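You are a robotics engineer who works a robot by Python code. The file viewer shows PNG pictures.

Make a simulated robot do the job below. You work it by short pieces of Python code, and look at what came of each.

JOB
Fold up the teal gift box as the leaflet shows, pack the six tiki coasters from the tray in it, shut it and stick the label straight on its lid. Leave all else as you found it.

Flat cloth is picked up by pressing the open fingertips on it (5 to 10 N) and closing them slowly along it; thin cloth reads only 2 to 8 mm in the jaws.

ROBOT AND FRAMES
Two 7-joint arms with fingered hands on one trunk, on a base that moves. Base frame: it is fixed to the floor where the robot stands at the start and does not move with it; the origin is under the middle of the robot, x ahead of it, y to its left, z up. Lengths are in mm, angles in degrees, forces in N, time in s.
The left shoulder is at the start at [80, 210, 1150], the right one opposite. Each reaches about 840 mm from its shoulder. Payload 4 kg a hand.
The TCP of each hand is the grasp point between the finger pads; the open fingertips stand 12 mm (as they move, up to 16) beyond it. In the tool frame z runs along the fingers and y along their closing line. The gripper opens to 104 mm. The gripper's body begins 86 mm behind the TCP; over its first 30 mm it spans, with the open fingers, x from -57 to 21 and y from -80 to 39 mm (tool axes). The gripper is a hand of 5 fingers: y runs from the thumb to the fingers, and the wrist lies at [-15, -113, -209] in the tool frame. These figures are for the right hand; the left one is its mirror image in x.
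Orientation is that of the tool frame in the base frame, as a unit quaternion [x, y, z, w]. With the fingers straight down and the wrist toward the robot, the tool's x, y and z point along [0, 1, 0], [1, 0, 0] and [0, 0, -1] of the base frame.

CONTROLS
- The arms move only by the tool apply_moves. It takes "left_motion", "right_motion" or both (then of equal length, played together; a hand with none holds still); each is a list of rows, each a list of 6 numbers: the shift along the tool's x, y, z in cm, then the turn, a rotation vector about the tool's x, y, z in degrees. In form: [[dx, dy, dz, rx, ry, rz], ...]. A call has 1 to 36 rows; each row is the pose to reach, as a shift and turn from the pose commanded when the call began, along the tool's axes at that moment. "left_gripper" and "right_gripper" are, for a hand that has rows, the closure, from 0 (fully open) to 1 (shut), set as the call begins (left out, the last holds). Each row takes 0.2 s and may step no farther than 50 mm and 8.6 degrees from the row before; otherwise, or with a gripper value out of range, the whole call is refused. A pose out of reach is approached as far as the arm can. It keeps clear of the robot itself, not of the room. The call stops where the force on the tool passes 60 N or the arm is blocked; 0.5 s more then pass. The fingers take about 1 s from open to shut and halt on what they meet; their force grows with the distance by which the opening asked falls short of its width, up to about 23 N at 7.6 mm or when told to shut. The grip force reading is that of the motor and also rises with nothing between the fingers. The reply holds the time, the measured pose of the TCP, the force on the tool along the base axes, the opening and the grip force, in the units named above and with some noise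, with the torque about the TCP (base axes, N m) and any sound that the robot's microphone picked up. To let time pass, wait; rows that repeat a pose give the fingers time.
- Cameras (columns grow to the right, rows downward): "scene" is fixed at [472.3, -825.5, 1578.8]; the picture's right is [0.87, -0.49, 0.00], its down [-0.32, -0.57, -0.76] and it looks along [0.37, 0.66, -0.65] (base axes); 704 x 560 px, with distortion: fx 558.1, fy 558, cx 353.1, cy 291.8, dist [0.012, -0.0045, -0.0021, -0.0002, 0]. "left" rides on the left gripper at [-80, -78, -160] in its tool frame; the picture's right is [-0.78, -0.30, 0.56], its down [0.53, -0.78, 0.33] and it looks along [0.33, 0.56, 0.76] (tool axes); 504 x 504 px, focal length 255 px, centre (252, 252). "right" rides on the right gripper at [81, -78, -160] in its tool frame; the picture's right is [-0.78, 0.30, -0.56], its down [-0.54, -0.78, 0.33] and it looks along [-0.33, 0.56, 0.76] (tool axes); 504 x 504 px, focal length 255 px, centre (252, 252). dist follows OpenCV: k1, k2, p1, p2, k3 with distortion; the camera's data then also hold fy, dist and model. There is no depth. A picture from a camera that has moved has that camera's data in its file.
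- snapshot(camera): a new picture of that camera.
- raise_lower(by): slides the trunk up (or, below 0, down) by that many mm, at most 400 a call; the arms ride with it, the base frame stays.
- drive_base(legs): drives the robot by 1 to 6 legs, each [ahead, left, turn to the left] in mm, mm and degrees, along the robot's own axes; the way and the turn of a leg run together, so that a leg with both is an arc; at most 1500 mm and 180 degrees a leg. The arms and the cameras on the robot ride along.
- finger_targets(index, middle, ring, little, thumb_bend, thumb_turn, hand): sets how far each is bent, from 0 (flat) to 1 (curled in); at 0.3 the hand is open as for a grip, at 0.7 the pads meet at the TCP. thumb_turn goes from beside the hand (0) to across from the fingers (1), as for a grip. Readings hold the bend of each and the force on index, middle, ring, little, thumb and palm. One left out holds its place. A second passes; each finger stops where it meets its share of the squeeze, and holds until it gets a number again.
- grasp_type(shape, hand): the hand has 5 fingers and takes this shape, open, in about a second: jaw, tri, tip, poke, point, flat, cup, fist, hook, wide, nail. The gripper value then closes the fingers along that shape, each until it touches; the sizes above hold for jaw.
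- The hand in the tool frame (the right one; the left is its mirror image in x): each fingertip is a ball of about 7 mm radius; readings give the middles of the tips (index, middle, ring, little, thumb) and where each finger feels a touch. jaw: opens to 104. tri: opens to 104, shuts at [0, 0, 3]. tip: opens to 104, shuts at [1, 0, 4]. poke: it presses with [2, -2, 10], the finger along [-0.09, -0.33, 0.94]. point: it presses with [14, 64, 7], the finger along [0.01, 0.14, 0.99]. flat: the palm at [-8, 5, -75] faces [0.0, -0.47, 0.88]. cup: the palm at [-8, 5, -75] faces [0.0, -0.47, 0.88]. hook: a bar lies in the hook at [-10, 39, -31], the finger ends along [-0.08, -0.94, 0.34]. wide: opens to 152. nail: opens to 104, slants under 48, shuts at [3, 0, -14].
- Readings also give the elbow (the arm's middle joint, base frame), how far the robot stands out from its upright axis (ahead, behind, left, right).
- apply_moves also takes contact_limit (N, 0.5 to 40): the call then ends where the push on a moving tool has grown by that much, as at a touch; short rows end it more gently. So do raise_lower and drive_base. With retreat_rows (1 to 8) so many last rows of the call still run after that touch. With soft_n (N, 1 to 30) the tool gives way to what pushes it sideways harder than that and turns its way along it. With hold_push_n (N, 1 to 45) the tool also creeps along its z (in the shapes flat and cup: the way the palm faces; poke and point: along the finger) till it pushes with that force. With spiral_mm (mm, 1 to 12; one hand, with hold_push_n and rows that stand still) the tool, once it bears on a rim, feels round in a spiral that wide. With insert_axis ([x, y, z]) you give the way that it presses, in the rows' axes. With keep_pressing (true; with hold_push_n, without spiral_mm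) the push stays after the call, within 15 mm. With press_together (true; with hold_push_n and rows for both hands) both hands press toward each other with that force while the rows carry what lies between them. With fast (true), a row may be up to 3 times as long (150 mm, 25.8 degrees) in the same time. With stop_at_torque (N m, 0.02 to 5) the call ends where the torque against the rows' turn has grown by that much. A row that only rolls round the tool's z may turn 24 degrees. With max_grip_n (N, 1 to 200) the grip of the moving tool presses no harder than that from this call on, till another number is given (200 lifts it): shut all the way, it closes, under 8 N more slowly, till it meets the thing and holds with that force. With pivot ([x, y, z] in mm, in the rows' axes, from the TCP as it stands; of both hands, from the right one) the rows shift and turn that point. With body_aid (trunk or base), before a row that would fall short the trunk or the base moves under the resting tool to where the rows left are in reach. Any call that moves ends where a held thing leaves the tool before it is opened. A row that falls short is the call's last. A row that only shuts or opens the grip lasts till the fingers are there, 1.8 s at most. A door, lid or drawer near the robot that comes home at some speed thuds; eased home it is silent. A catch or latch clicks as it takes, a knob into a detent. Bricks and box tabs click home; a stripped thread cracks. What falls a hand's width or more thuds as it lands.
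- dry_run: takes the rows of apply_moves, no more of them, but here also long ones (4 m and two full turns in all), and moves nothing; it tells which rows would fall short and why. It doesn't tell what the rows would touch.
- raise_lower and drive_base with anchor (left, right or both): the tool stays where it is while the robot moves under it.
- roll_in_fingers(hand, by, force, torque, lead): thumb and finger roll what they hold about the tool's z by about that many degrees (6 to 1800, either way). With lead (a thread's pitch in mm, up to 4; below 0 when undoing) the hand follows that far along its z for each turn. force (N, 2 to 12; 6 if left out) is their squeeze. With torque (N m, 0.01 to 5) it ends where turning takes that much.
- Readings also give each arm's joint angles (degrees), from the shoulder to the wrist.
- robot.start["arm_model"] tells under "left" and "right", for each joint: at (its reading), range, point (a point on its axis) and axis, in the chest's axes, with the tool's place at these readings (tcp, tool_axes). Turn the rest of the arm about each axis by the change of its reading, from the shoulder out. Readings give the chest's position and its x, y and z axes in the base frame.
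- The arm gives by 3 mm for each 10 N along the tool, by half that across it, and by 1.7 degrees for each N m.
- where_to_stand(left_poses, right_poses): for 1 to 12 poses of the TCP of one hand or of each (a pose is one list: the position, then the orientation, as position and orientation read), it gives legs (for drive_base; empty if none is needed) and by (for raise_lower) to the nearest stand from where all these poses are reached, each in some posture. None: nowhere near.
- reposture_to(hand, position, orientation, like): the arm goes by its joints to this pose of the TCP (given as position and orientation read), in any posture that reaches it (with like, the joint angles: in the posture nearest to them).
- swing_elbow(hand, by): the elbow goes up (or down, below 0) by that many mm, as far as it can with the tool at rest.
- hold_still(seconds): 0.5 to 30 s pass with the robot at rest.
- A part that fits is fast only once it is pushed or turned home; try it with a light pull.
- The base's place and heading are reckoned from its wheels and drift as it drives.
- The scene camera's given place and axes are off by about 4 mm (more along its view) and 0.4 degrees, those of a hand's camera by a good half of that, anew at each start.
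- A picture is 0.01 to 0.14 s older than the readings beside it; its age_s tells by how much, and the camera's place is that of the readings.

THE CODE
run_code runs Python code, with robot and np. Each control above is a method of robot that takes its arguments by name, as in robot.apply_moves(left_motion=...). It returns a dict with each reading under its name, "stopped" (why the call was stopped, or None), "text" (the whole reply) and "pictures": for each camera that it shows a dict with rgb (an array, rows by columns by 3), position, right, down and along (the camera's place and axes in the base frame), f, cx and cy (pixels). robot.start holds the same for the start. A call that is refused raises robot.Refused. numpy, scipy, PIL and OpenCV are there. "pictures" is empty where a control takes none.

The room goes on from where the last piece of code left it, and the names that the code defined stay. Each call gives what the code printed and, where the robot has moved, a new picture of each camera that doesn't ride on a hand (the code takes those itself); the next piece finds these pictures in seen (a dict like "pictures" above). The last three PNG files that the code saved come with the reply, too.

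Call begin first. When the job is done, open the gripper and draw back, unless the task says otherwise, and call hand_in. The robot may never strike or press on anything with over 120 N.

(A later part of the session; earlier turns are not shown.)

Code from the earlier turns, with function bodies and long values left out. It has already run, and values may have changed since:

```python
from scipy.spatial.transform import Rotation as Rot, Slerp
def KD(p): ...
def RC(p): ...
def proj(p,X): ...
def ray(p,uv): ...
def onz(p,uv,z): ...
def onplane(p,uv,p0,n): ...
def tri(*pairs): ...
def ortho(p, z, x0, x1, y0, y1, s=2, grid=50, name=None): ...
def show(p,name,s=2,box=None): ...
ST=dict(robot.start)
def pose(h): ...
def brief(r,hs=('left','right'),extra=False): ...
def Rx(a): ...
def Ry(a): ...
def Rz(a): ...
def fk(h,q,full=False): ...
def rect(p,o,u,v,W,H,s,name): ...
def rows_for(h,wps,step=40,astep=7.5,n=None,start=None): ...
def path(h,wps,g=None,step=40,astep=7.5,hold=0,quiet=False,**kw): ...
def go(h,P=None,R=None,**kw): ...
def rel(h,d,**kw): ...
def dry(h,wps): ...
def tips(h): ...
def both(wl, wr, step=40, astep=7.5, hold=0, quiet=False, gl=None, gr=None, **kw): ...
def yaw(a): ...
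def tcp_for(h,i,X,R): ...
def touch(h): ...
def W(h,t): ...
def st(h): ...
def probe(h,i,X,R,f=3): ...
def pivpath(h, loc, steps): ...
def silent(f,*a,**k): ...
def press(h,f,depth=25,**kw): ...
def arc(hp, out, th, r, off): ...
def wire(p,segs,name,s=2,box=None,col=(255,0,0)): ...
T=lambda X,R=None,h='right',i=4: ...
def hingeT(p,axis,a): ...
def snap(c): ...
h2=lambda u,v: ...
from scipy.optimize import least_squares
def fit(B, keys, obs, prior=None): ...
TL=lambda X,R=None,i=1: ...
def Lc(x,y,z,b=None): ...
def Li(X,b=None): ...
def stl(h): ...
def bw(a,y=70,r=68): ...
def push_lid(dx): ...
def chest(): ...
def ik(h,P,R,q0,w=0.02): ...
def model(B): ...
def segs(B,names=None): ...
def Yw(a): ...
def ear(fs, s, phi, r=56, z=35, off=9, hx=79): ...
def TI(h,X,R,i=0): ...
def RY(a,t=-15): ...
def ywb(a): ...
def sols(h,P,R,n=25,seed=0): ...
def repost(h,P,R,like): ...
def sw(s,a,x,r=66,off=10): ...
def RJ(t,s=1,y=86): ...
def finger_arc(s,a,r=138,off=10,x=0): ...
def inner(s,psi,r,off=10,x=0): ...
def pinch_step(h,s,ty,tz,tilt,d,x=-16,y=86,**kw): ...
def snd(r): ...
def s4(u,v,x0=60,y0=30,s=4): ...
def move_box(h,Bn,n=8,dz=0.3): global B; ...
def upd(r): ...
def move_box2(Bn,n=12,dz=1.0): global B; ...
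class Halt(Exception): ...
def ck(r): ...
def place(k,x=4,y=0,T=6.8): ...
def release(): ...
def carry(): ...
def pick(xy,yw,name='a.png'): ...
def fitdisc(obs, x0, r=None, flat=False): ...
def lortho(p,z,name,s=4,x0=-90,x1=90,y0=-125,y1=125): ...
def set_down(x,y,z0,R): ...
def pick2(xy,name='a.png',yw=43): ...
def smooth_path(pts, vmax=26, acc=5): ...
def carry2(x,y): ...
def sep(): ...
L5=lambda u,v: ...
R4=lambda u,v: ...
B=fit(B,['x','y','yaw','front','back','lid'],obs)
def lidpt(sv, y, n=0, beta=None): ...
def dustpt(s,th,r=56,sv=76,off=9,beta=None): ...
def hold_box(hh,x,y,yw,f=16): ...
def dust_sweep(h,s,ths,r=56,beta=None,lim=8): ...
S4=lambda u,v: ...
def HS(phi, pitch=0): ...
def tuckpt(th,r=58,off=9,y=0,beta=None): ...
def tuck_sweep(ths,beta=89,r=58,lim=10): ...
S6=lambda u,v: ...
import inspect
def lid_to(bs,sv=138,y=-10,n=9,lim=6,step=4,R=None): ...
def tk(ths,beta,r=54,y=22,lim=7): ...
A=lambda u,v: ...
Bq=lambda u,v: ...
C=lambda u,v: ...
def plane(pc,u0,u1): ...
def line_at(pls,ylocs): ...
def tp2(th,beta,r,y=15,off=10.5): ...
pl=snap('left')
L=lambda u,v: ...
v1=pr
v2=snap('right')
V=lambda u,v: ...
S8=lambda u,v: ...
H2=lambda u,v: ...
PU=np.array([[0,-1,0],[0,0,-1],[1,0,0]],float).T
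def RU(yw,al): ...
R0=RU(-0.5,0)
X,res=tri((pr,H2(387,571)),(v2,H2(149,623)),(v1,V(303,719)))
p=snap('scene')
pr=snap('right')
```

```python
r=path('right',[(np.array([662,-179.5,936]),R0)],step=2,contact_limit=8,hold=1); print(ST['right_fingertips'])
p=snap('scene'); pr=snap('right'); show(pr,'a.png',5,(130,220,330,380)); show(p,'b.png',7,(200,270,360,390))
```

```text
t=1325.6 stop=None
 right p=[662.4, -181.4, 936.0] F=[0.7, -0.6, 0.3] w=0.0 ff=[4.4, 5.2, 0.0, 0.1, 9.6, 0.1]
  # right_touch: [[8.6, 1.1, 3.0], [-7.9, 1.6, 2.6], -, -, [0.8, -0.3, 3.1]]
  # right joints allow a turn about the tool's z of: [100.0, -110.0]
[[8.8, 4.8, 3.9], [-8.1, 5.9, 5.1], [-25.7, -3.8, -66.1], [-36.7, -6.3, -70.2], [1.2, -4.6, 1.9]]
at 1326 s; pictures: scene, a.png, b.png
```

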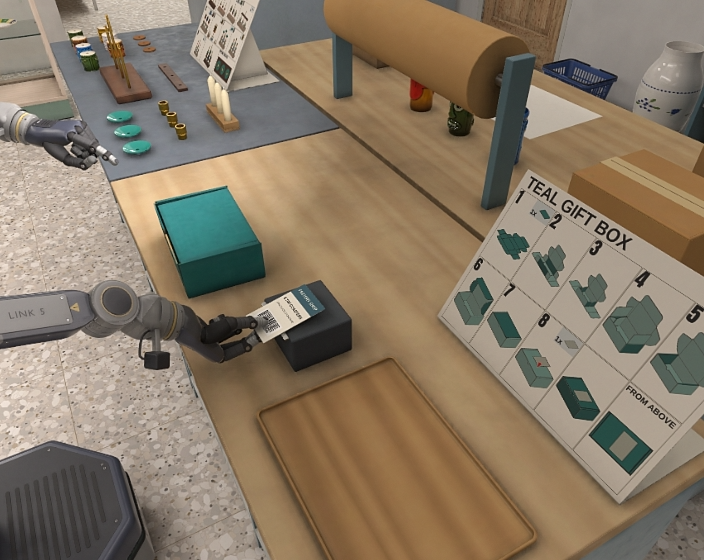

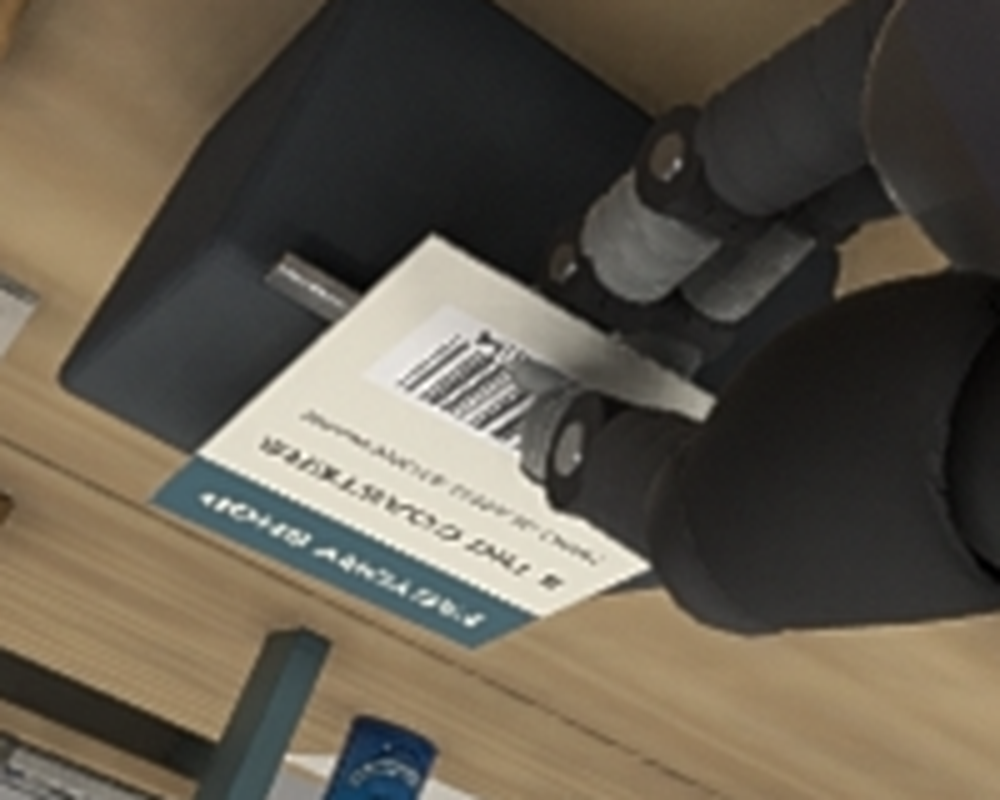

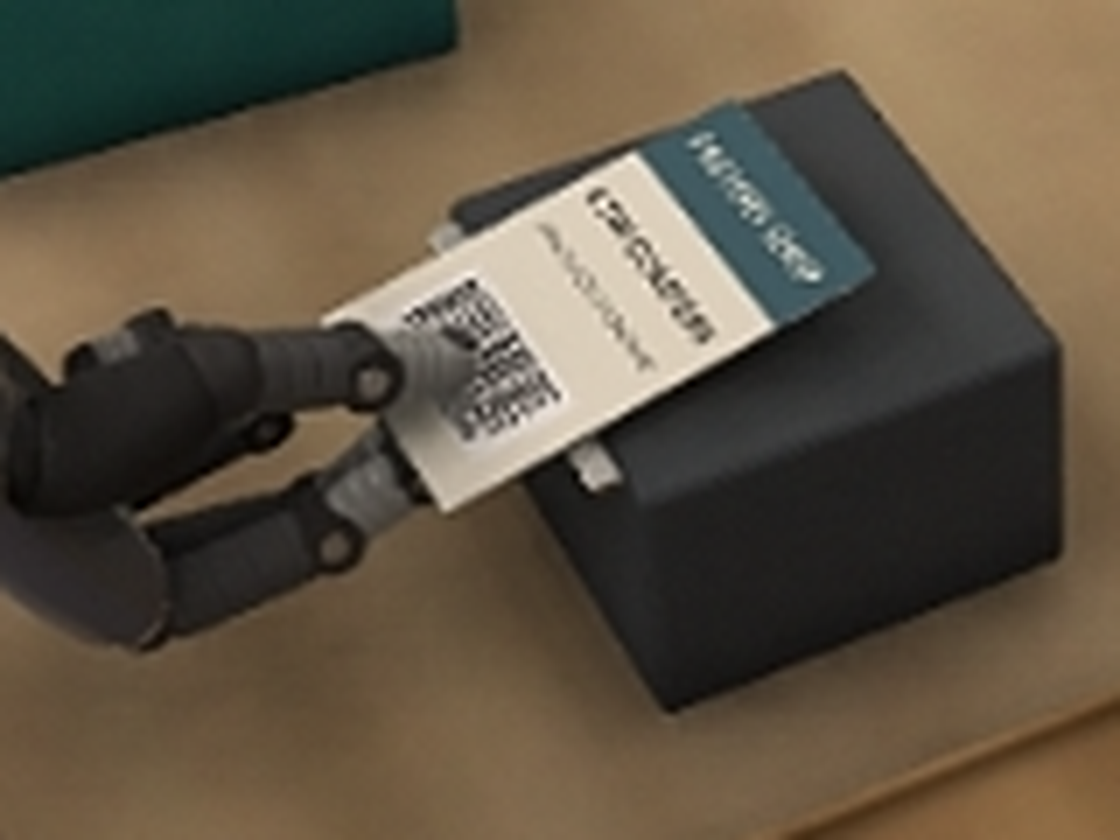

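```python
ck(path('right',[(np.array([652,-180,940]),R0),(np.array([645,-178,965]),R0)],step=4,contact_limit=5,quiet=True))
ck(path('right',[(np.array([630,-120,1040]),RU(-3,15)),(np.array([625,0,1050]),RU(-4,26))],step=12,astep=2,hold=2,quiet=True)); print(ST['right_fingertips'],ST['right_finger forces'],ST.get('right_touch'),ST['right_position'],ST['right_joint angles'],ST['right_elbow'])
p=snap('scene'); pr=snap('right'); pl=snap('left'); show(pr,'a.png',2); show(p,'b.png',7,(150,180,310,300)); show(pl,'c.png',2)
```

```text
[[8.8, 4.8, 3.9], [-9.0, 5.1, 3.1], [-25.7, -3.8, -66.1], [-36.7, -6.3, -70.2], [1.4, -5.8, 1.5]] [4.3, 4.6, 0.0, 0.1, 8.9, 0.0] [[9.1, 0.5, 3.0], [-7.5, -0.7, 3.5], None, None, [0.0, -1.1, 2.7]] [625.3, -1.8, 1051.7] [39.1, 51.9, -91.0, 96.9, 28.1, -80.2, -117.3] [336.8, -235.3, 1215.6]
at 1332 s; pictures: scene, a.png, b.png, c.png
```

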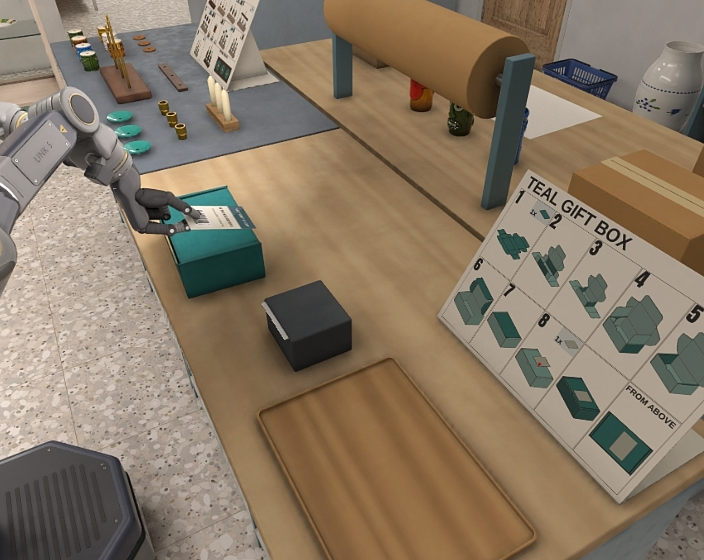

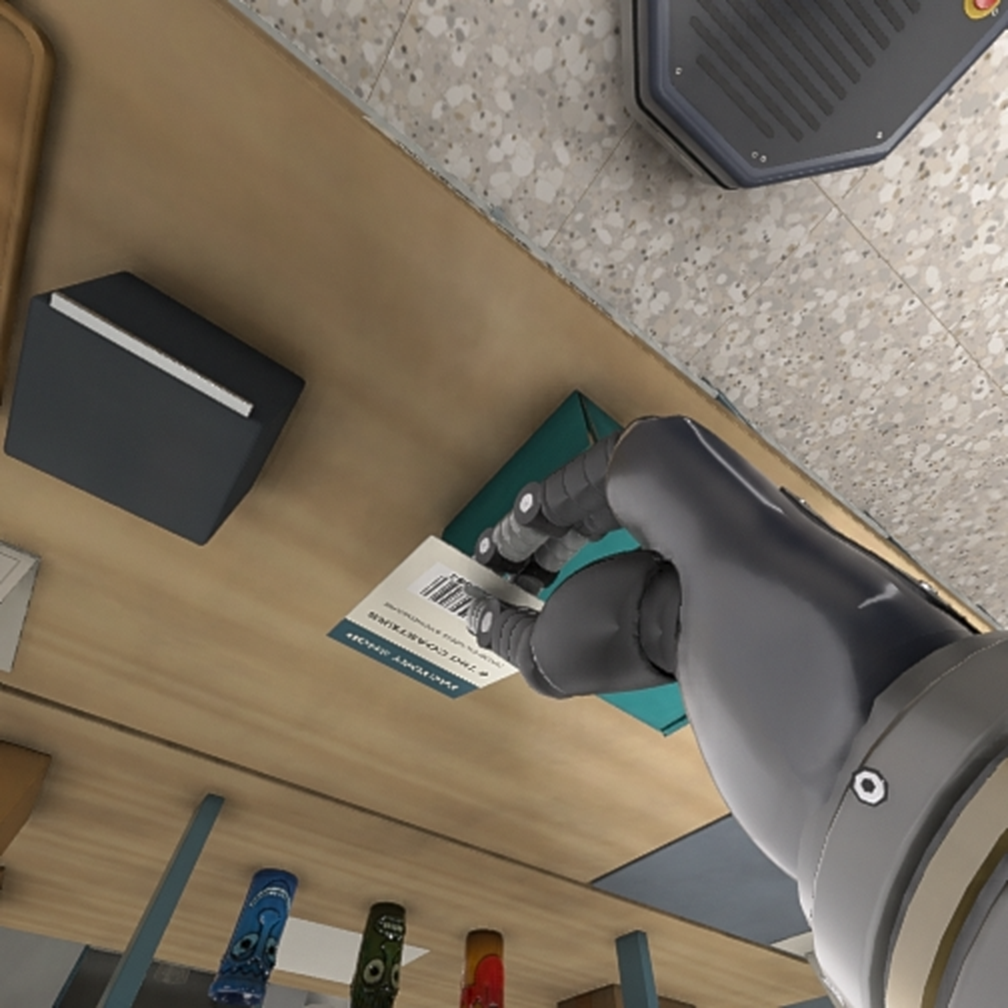

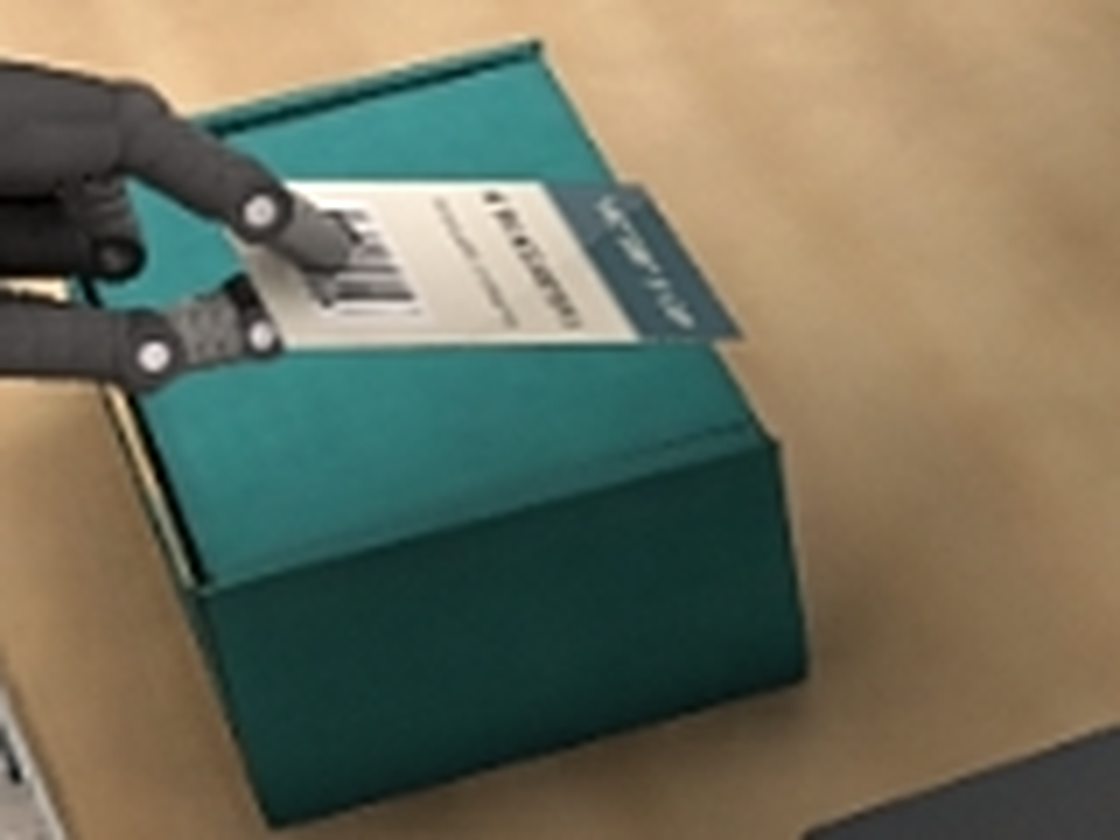

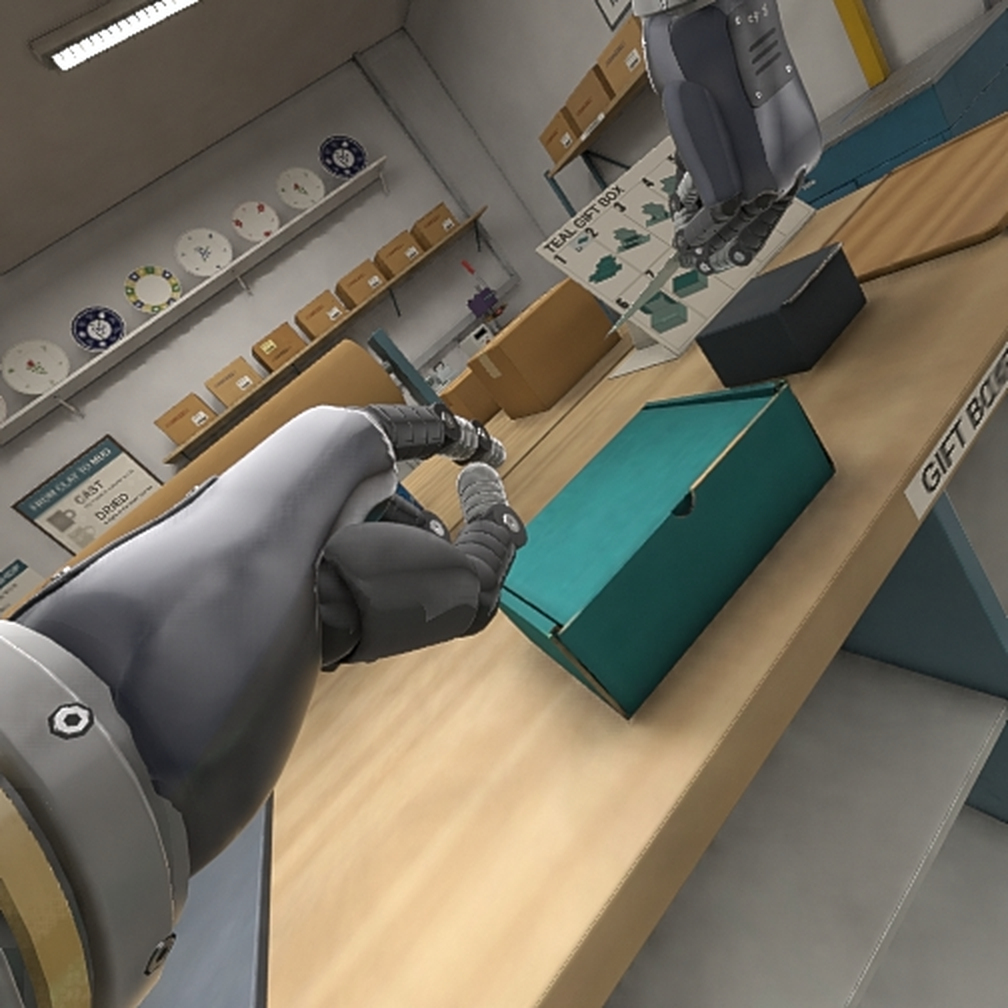

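```python
RLf=Yw(-75)
wl=[TI('left',Lc(-60,130,230),Yw(-55)@Rx(-18)),TI('left',Lc(55,40,200),RLf)]
dry('left',wl)
ck(path('left',wl,step=25,quiet=True)); print(ST['left_joint angles'],ST['left_elbow'])
ck(path('right',[(Lc(-45,-21,150),RU(B['yaw'],28))],step=12,astep=2,hold=2,quiet=True,contact_limit=5)); print(ST['right_finger forces'],ST['right_joint angles'],ST['right_elbow'])
p=snap('scene'); pr=snap('right'); pl=snap('left'); show(pr,'a.png',4,(110,150,390,400)); show(p,'b.png',7,(130,140,290,305)); show(pl,'c.png',2)
```

```text
every row is in reach
left fingertips at the last pose, as now bent (base frame): [[732.0, 182.0, 1063.0], [741.0, 255.0, 1120.0], [756.0, 261.0, 1125.0], [768.0, 263.0, 1130.0], [722.0, 213.0, 1090.0]]
[9.2, 66.3, -36.2, 27.4, 68.7, -78.7, -76.6] [426.6, 403.1, 1264.3]
[4.4, 4.3, 0.0, 0.0, 8.9, 0.0] [9.2, 51.7, -83.3, 77.7, 26.9, -80.2, -105.8] [394.0, -128.8, 1211.5]
at 1342 s; pictures: scene, a.png, b.png, c.png
```

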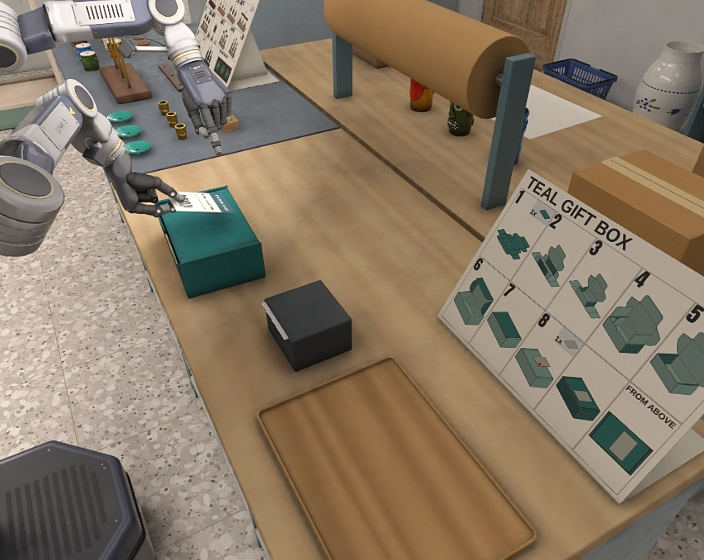

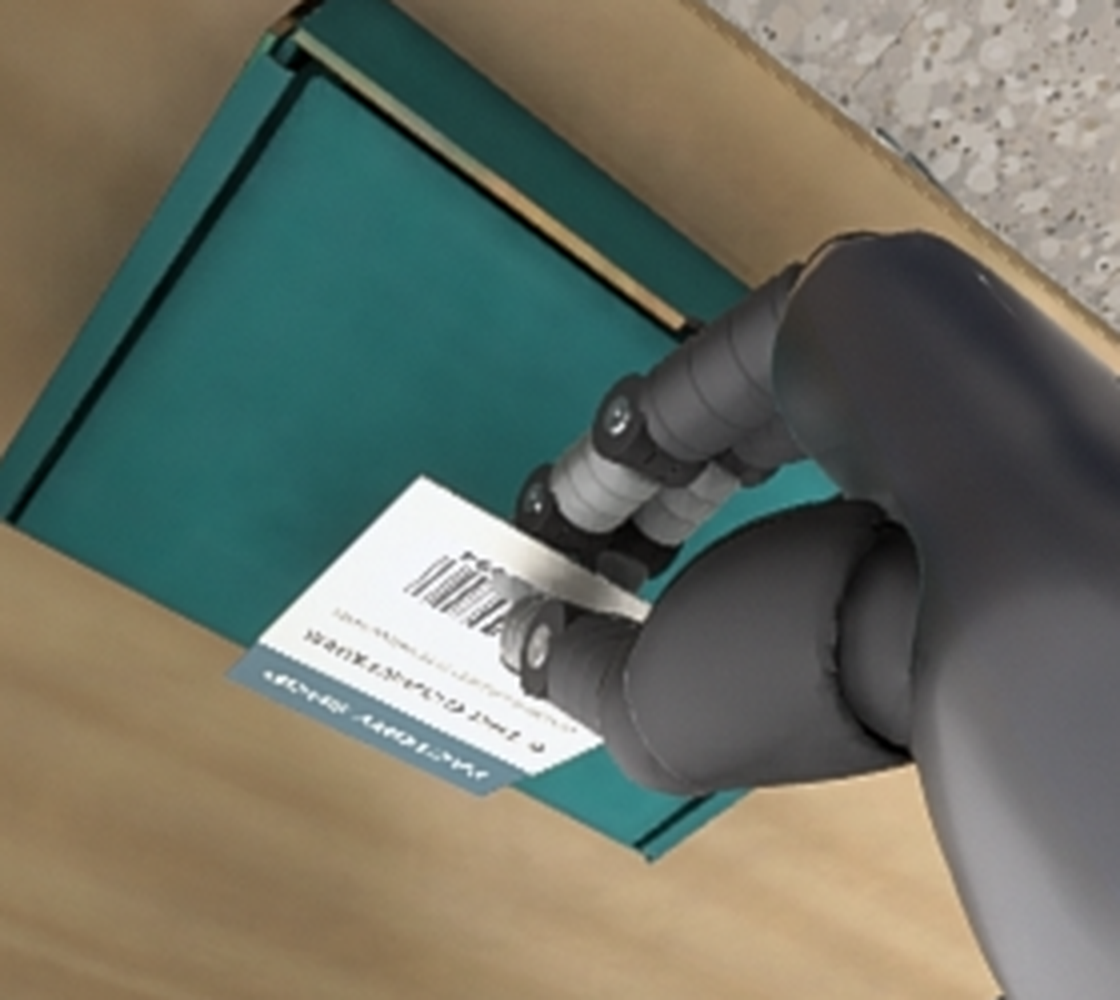

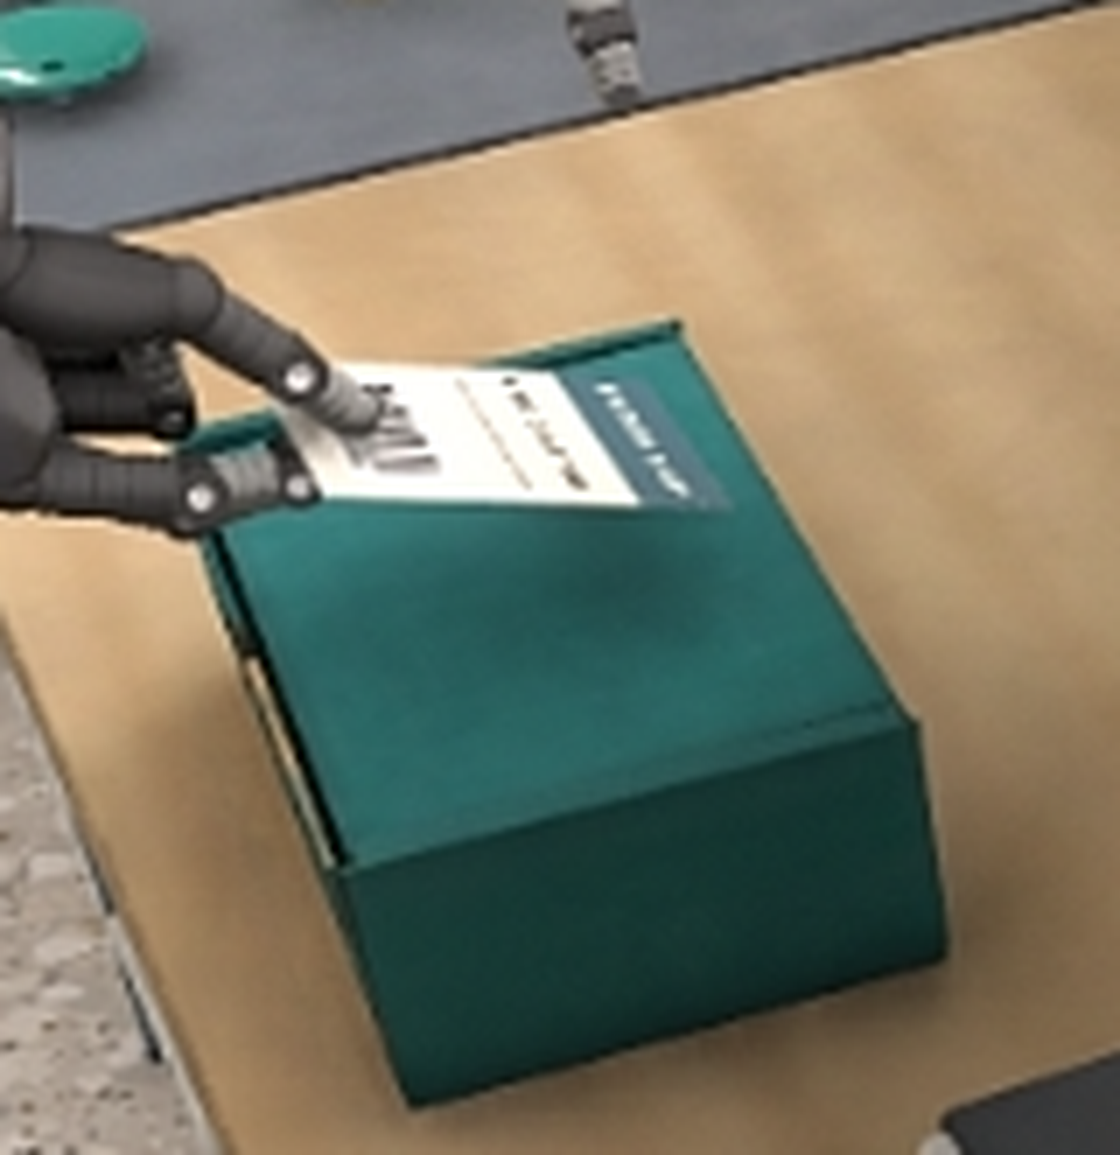

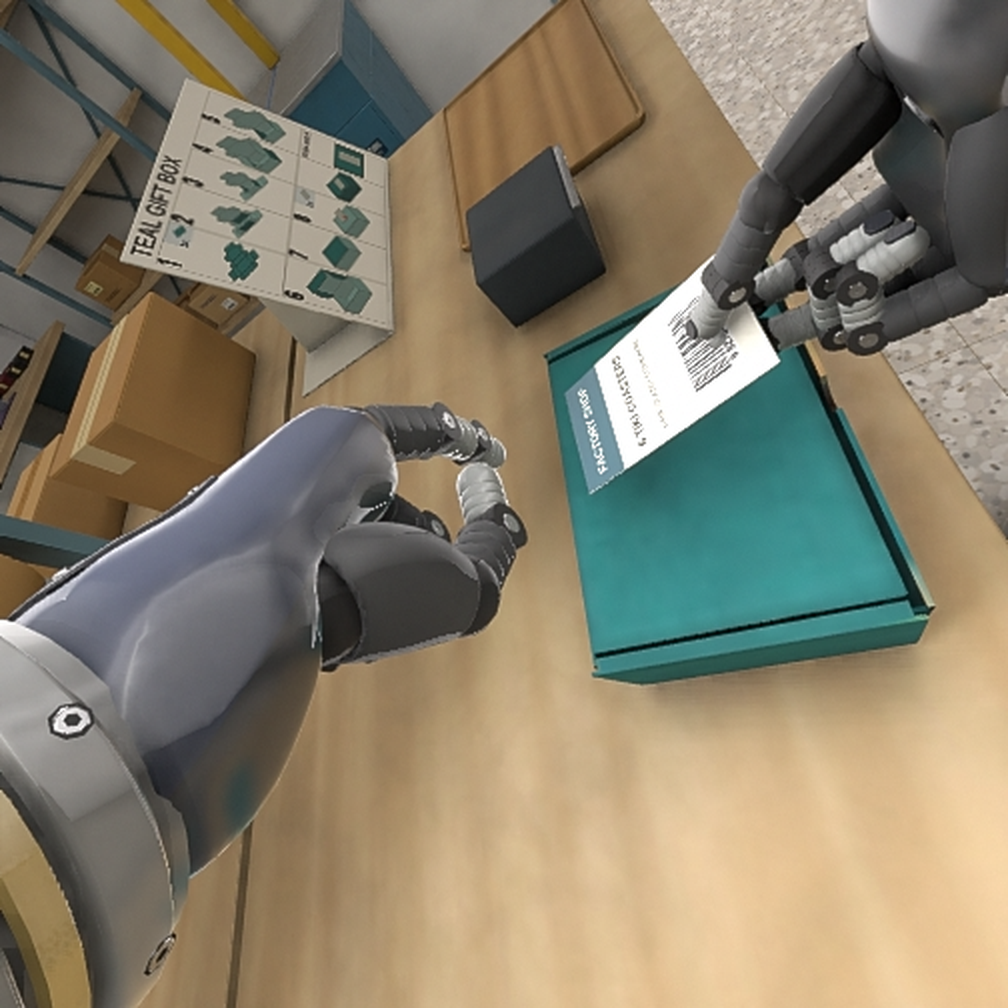

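```python
show(pl,'a.png',5,(260,110,480,350)); show(pr,'b.png',5,(100,140,320,380))
```

```text
at 1342 s; pictures: a.png, b.png
```

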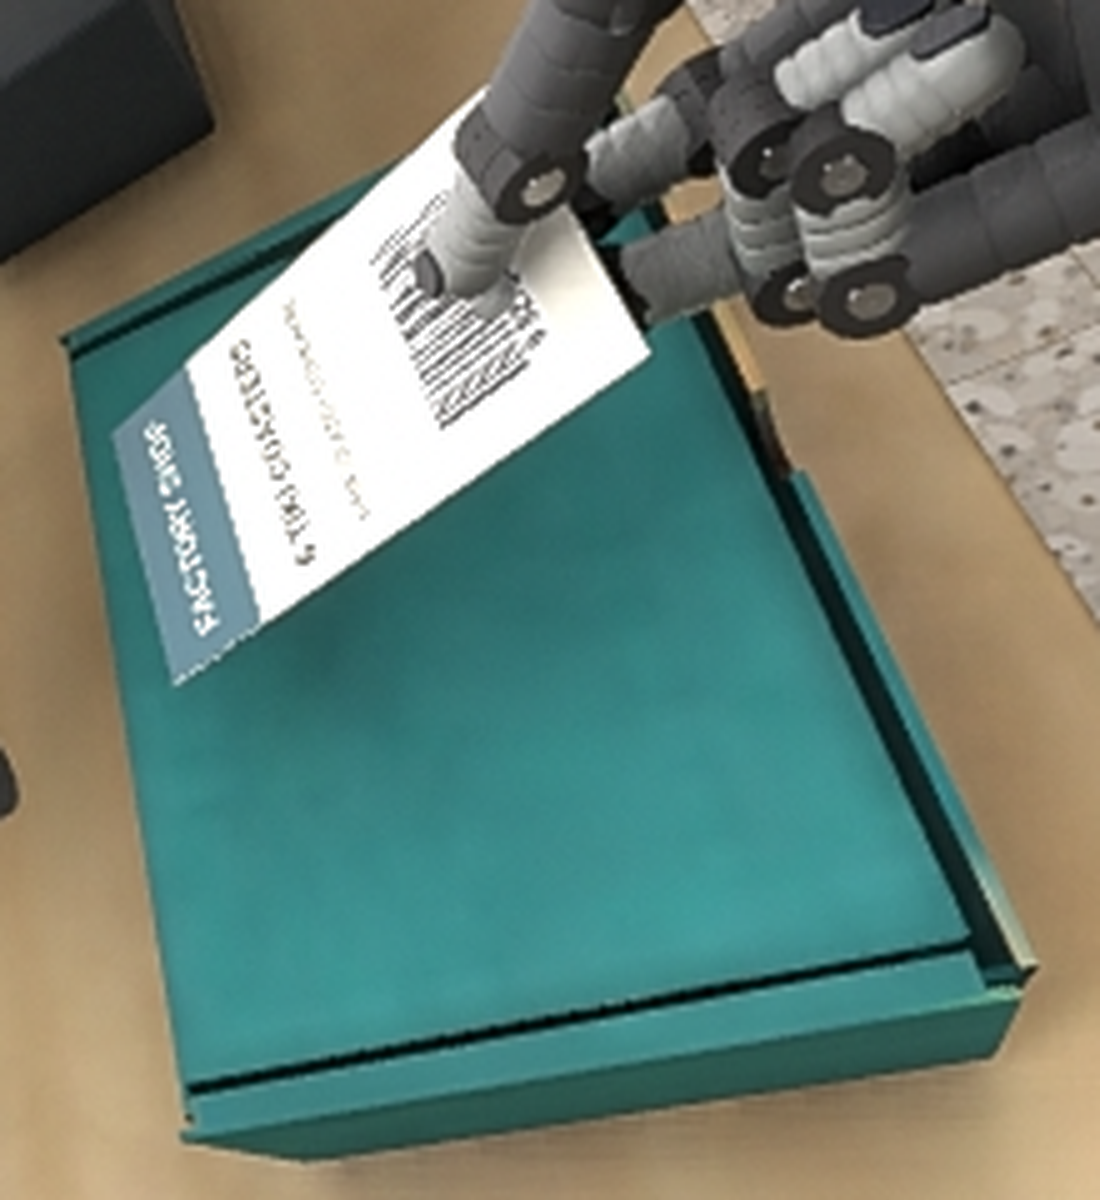

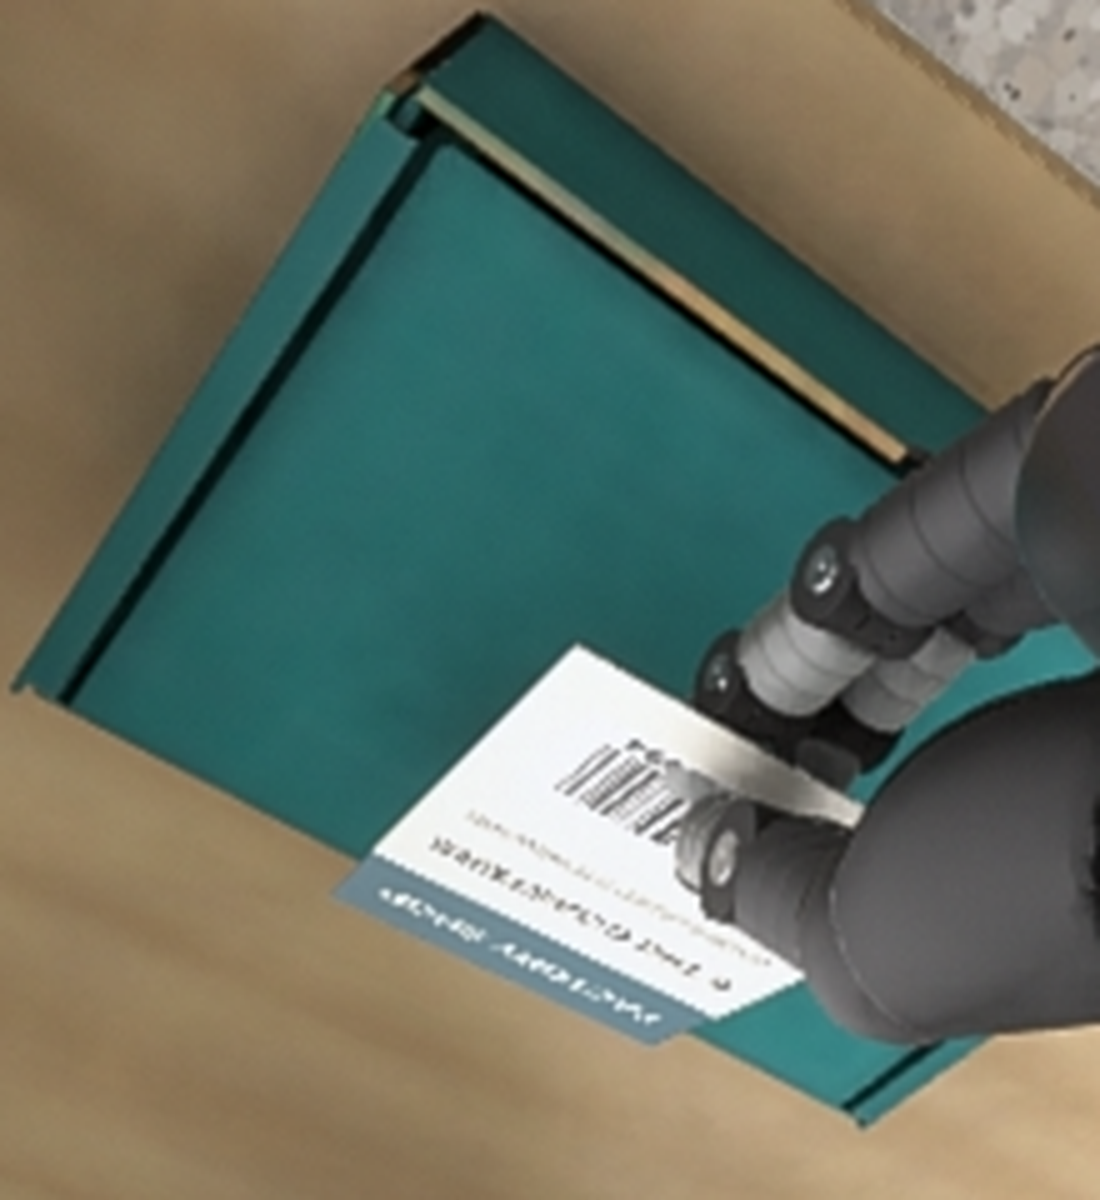

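```python
A=lambda u,v:s4(u,v,260,110,5); Bq=lambda u,v:s4(u,v,100,140,5); C=lambda u,v:s4(u,v,130,140,7)
def boxpts(g):
    xb,yo,zt,yl,xf,zf,xw,yw_,yn,zw=g
    return dict(BLo=(xb,yo,zt),BRo=(xb,-yo,zt),lBL=(xb,yl,zt),lBR=(xb,-yl,zt),lFL=(xf,yl,zf),lFR=(xf,-yl,zf),wL=(xw,yw_,zw),wR=(xw,-yw_,zw),nR=(xw,-yn,zw),nL=(xw,yn,zw),
                bFR=(-79.5,-121,-3),bFL=(-79.5,121,-3),bBR=(79.5,-121,-3),bBL=(79.5,121,-3))
g0=np.array([79.5,121,83,107,-74,80,-80,116,12,83.5])
LPT=dict(nearL=(-57,38,0),nearR=(-57,-38,0),hdrL=(29.5,38,0),hdrR=(29.5,-38,0),farL=(57,38,0),farR=(57,-38,0))
def bundle(cams,obs,x0lab,gw=0.5,g0=g0):
    names=list(cams)
    def un(x): return x[:6],x[6:16],x[16:].reshape(-1,6)
    def f(x,ret=False):
        lab,g,cc=un(x); bp=boxpts(g); Rl=Rz(lab[3])@Ry(lab[4])@Rx(lab[5]); e=[]
        for cn,nm,uv in obs:
            X=np.array(bp[nm],float) if nm in bp else lab[:3]+Rl@np.array(LPT[nm],float)
            c=cc[names.index(cn)]; cam=cams[cn]; Xw=Lc(*X); o=np.array(cam['position'],float)
            Xw=o+Rot.from_rotvec(np.radians(c[3:])).as_matrix()@(Xw+c[:3]-o)
            e.append(proj(cam,Xw)[0]-np.array(uv))
        if ret: return np.array(e)
        return np.r_[np.concatenate(e)/0.4,(g-g0)*gw,(cc[:,:3]/3).ravel(),(cc[:,3:]/0.4).ravel()]
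    s=least_squares(f,np.r_[x0lab,g0,np.zeros(6*len(names))],loss='soft_l1')
    lab,g,cc=un(s.x); print('label c',lab[:3].round(1),'yaw,pitch,roll',lab[3:].round(2)); print('g',g.round(1)); print(dict(zip(names,cc.round(1).tolist())))
    e=f(s.x,True); print('rms',np.sqrt((e**2).mean()).round(2),[(o[0],o[1],ee.round(1).tolist()) for o,ee in zip(obs,e) if np.abs(ee).max()>1])
    Rl=Rz(lab[3])@Ry(lab[4])@Rx(lab[5]); print({k:(lab[:3]+Rl@np.array(v,float)).round(1).tolist() for k,v in LPT.items() if k[0]!='h'})
    return lab,g,cc
obs=[('l',k,A(*v)) for k,v in dict(BLo=(181,1137),BRo=(59,342),lBL=(188,1083),lBR=(72,360),lFL=(970,937),wL=(1030,965),nR=(759,390),nL=(799,473),bFL=(995,1057),bBL=(308,1161),nearL=(652,352),hdrL=(262,626),hdrR=(186,366),farL=(175,686),farR=(110,432)).items()]
obs+=[('r',k,Bq(*v)) for k,v in dict(BLo=(866,1128),BRo=(11,691),lBL=(841,1108),lBR=(71,703),lFR=(447,143),wR=(423,95),nR=(903,455),bFR=(485,12),nearR=(578,643),hdrL=(720,1021),hdrR=(372,853),farL=(654,1048),farR=(330,893)).items()]
obs+=[('s',k,C(*v)) for k,v in dict(BLo=(682,322),BRo=(918,722),wR=(330,865),nR=(252,658),bFR=(412,1107),bBR=(946,958),hdrL=(553,370),hdrR=(640,506),farL=(640,378),farR=(728,511)).items()]
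lab,g,cc=bundle(dict(l=pl,r=pr,s=p),obs,[0,-21,135,0,16,0])
print(Li(np.array(ST['right_position'])),Li(pose('right')[0]))
```

```text
label c [ -4.4 -14.1 135.3] yaw,pitch,roll [ 4.63 19.34  1.89]
g [ 77.4 119.6  80.2 108.5 -76.1  77.5 -81.8 115.5  11.1  80.7]
{'l': [0.1, 1.2, -0.1, -0.7, 0.1, 0.0], 'r': [1.2, -0.7, -3.9, 0.1, -0.2, 0.0], 's': [-0.0, 4.8, -1.2, -0.1, 0.0, -0.0]}
rms 0.66 [('l', 'BLo', [1.5, -0.0]), ('l', 'lBL', [-1.5, 0.9]), ('l', 'lBR', [-1.5, 1.2]), ('r', 'BRo', [1.8, -0.3]), ('r', 'lBL', [-1.1, 0.6]), ('r', 'lBR', [-0.2, 2.4]), ('r', 'bFR', [-0.2, -1.6]), ('r', 'farR', [0.4, 1.0]), ('s', 'bBR', [1.2, -0.0])]
{'nearL': [-60.6, 19.5, 155.4], 'nearR': [-55.3, -56.3, 153.0], 'farL': [46.6, 28.2, 117.6], 'farR': [51.9, -47.6, 115.3]}
[-43.9 -18.1 150.4] [-43.9 -18.1 150.4]
at 1342 s; pictures: none, as the robot has not moved
```

```python
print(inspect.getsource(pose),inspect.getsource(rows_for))
RB=Rz(B['yaw'])
def labR(l): return Rz(l[3])@Ry(l[4])@Rx(l[5])
def in_hand(lab):
    P,R=pose('right'); return R.T@(Lc(*lab[:3])-P), R.T@RB@labR(lab)
def hand_for(far,pitch,LH,yaw_=0,roll=0):
    Rl=Rz(yaw_)@Ry(pitch)@Rx(roll); c=np.array(far,float)-Rl@np.array([57,0,0.])
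    R=RB@Rl@LH[1].T; return Lc(*c)-R@LH[0],R
LH=in_hand(lab); print(LH[0].round(1),Rot.from_matrix(PU@LH[1]).as_euler('ZYX',degrees=True).round(1))
Pn,Rn=hand_for([57.5,-21,92],17.5,LH); print(Li(Pn))
ck(path('right',[(Pn+[0,0,10],Rn),(Pn,Rn)],step=4,astep=1.5,hold=3,quiet=True,contact_limit=3)); print(Li(np.array(ST['right_position'])),ST['right_finger forces'])
ck(path('left',[TI('left',Lc(50,-10,150),RLf)],step=12,quiet=True,contact_limit=3,hold=1))
p=snap('scene'); pr=snap('right'); pl=snap('left'); show(pl,'a.png',4,(230,110,504,420)); show(pr,'b.png',4,(70,170,370,420)); show(p,'c.png',7,(130,140,290,305))
```

```text
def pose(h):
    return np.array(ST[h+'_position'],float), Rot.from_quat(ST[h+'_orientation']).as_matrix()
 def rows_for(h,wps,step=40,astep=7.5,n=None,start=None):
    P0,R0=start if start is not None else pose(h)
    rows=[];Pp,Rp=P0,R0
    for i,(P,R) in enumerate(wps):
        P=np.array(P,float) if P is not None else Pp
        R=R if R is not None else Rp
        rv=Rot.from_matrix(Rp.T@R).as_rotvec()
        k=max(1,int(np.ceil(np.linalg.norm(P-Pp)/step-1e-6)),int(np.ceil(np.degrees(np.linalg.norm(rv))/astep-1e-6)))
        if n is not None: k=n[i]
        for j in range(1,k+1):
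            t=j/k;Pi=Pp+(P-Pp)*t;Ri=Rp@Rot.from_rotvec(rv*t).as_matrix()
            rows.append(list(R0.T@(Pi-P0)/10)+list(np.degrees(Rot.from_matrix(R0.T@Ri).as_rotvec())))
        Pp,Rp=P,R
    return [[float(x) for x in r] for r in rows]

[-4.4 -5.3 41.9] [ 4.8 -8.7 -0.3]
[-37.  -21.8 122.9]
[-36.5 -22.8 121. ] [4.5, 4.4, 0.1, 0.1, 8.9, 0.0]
at 1349 s; pictures: scene, a.png, b.png, c.png
```

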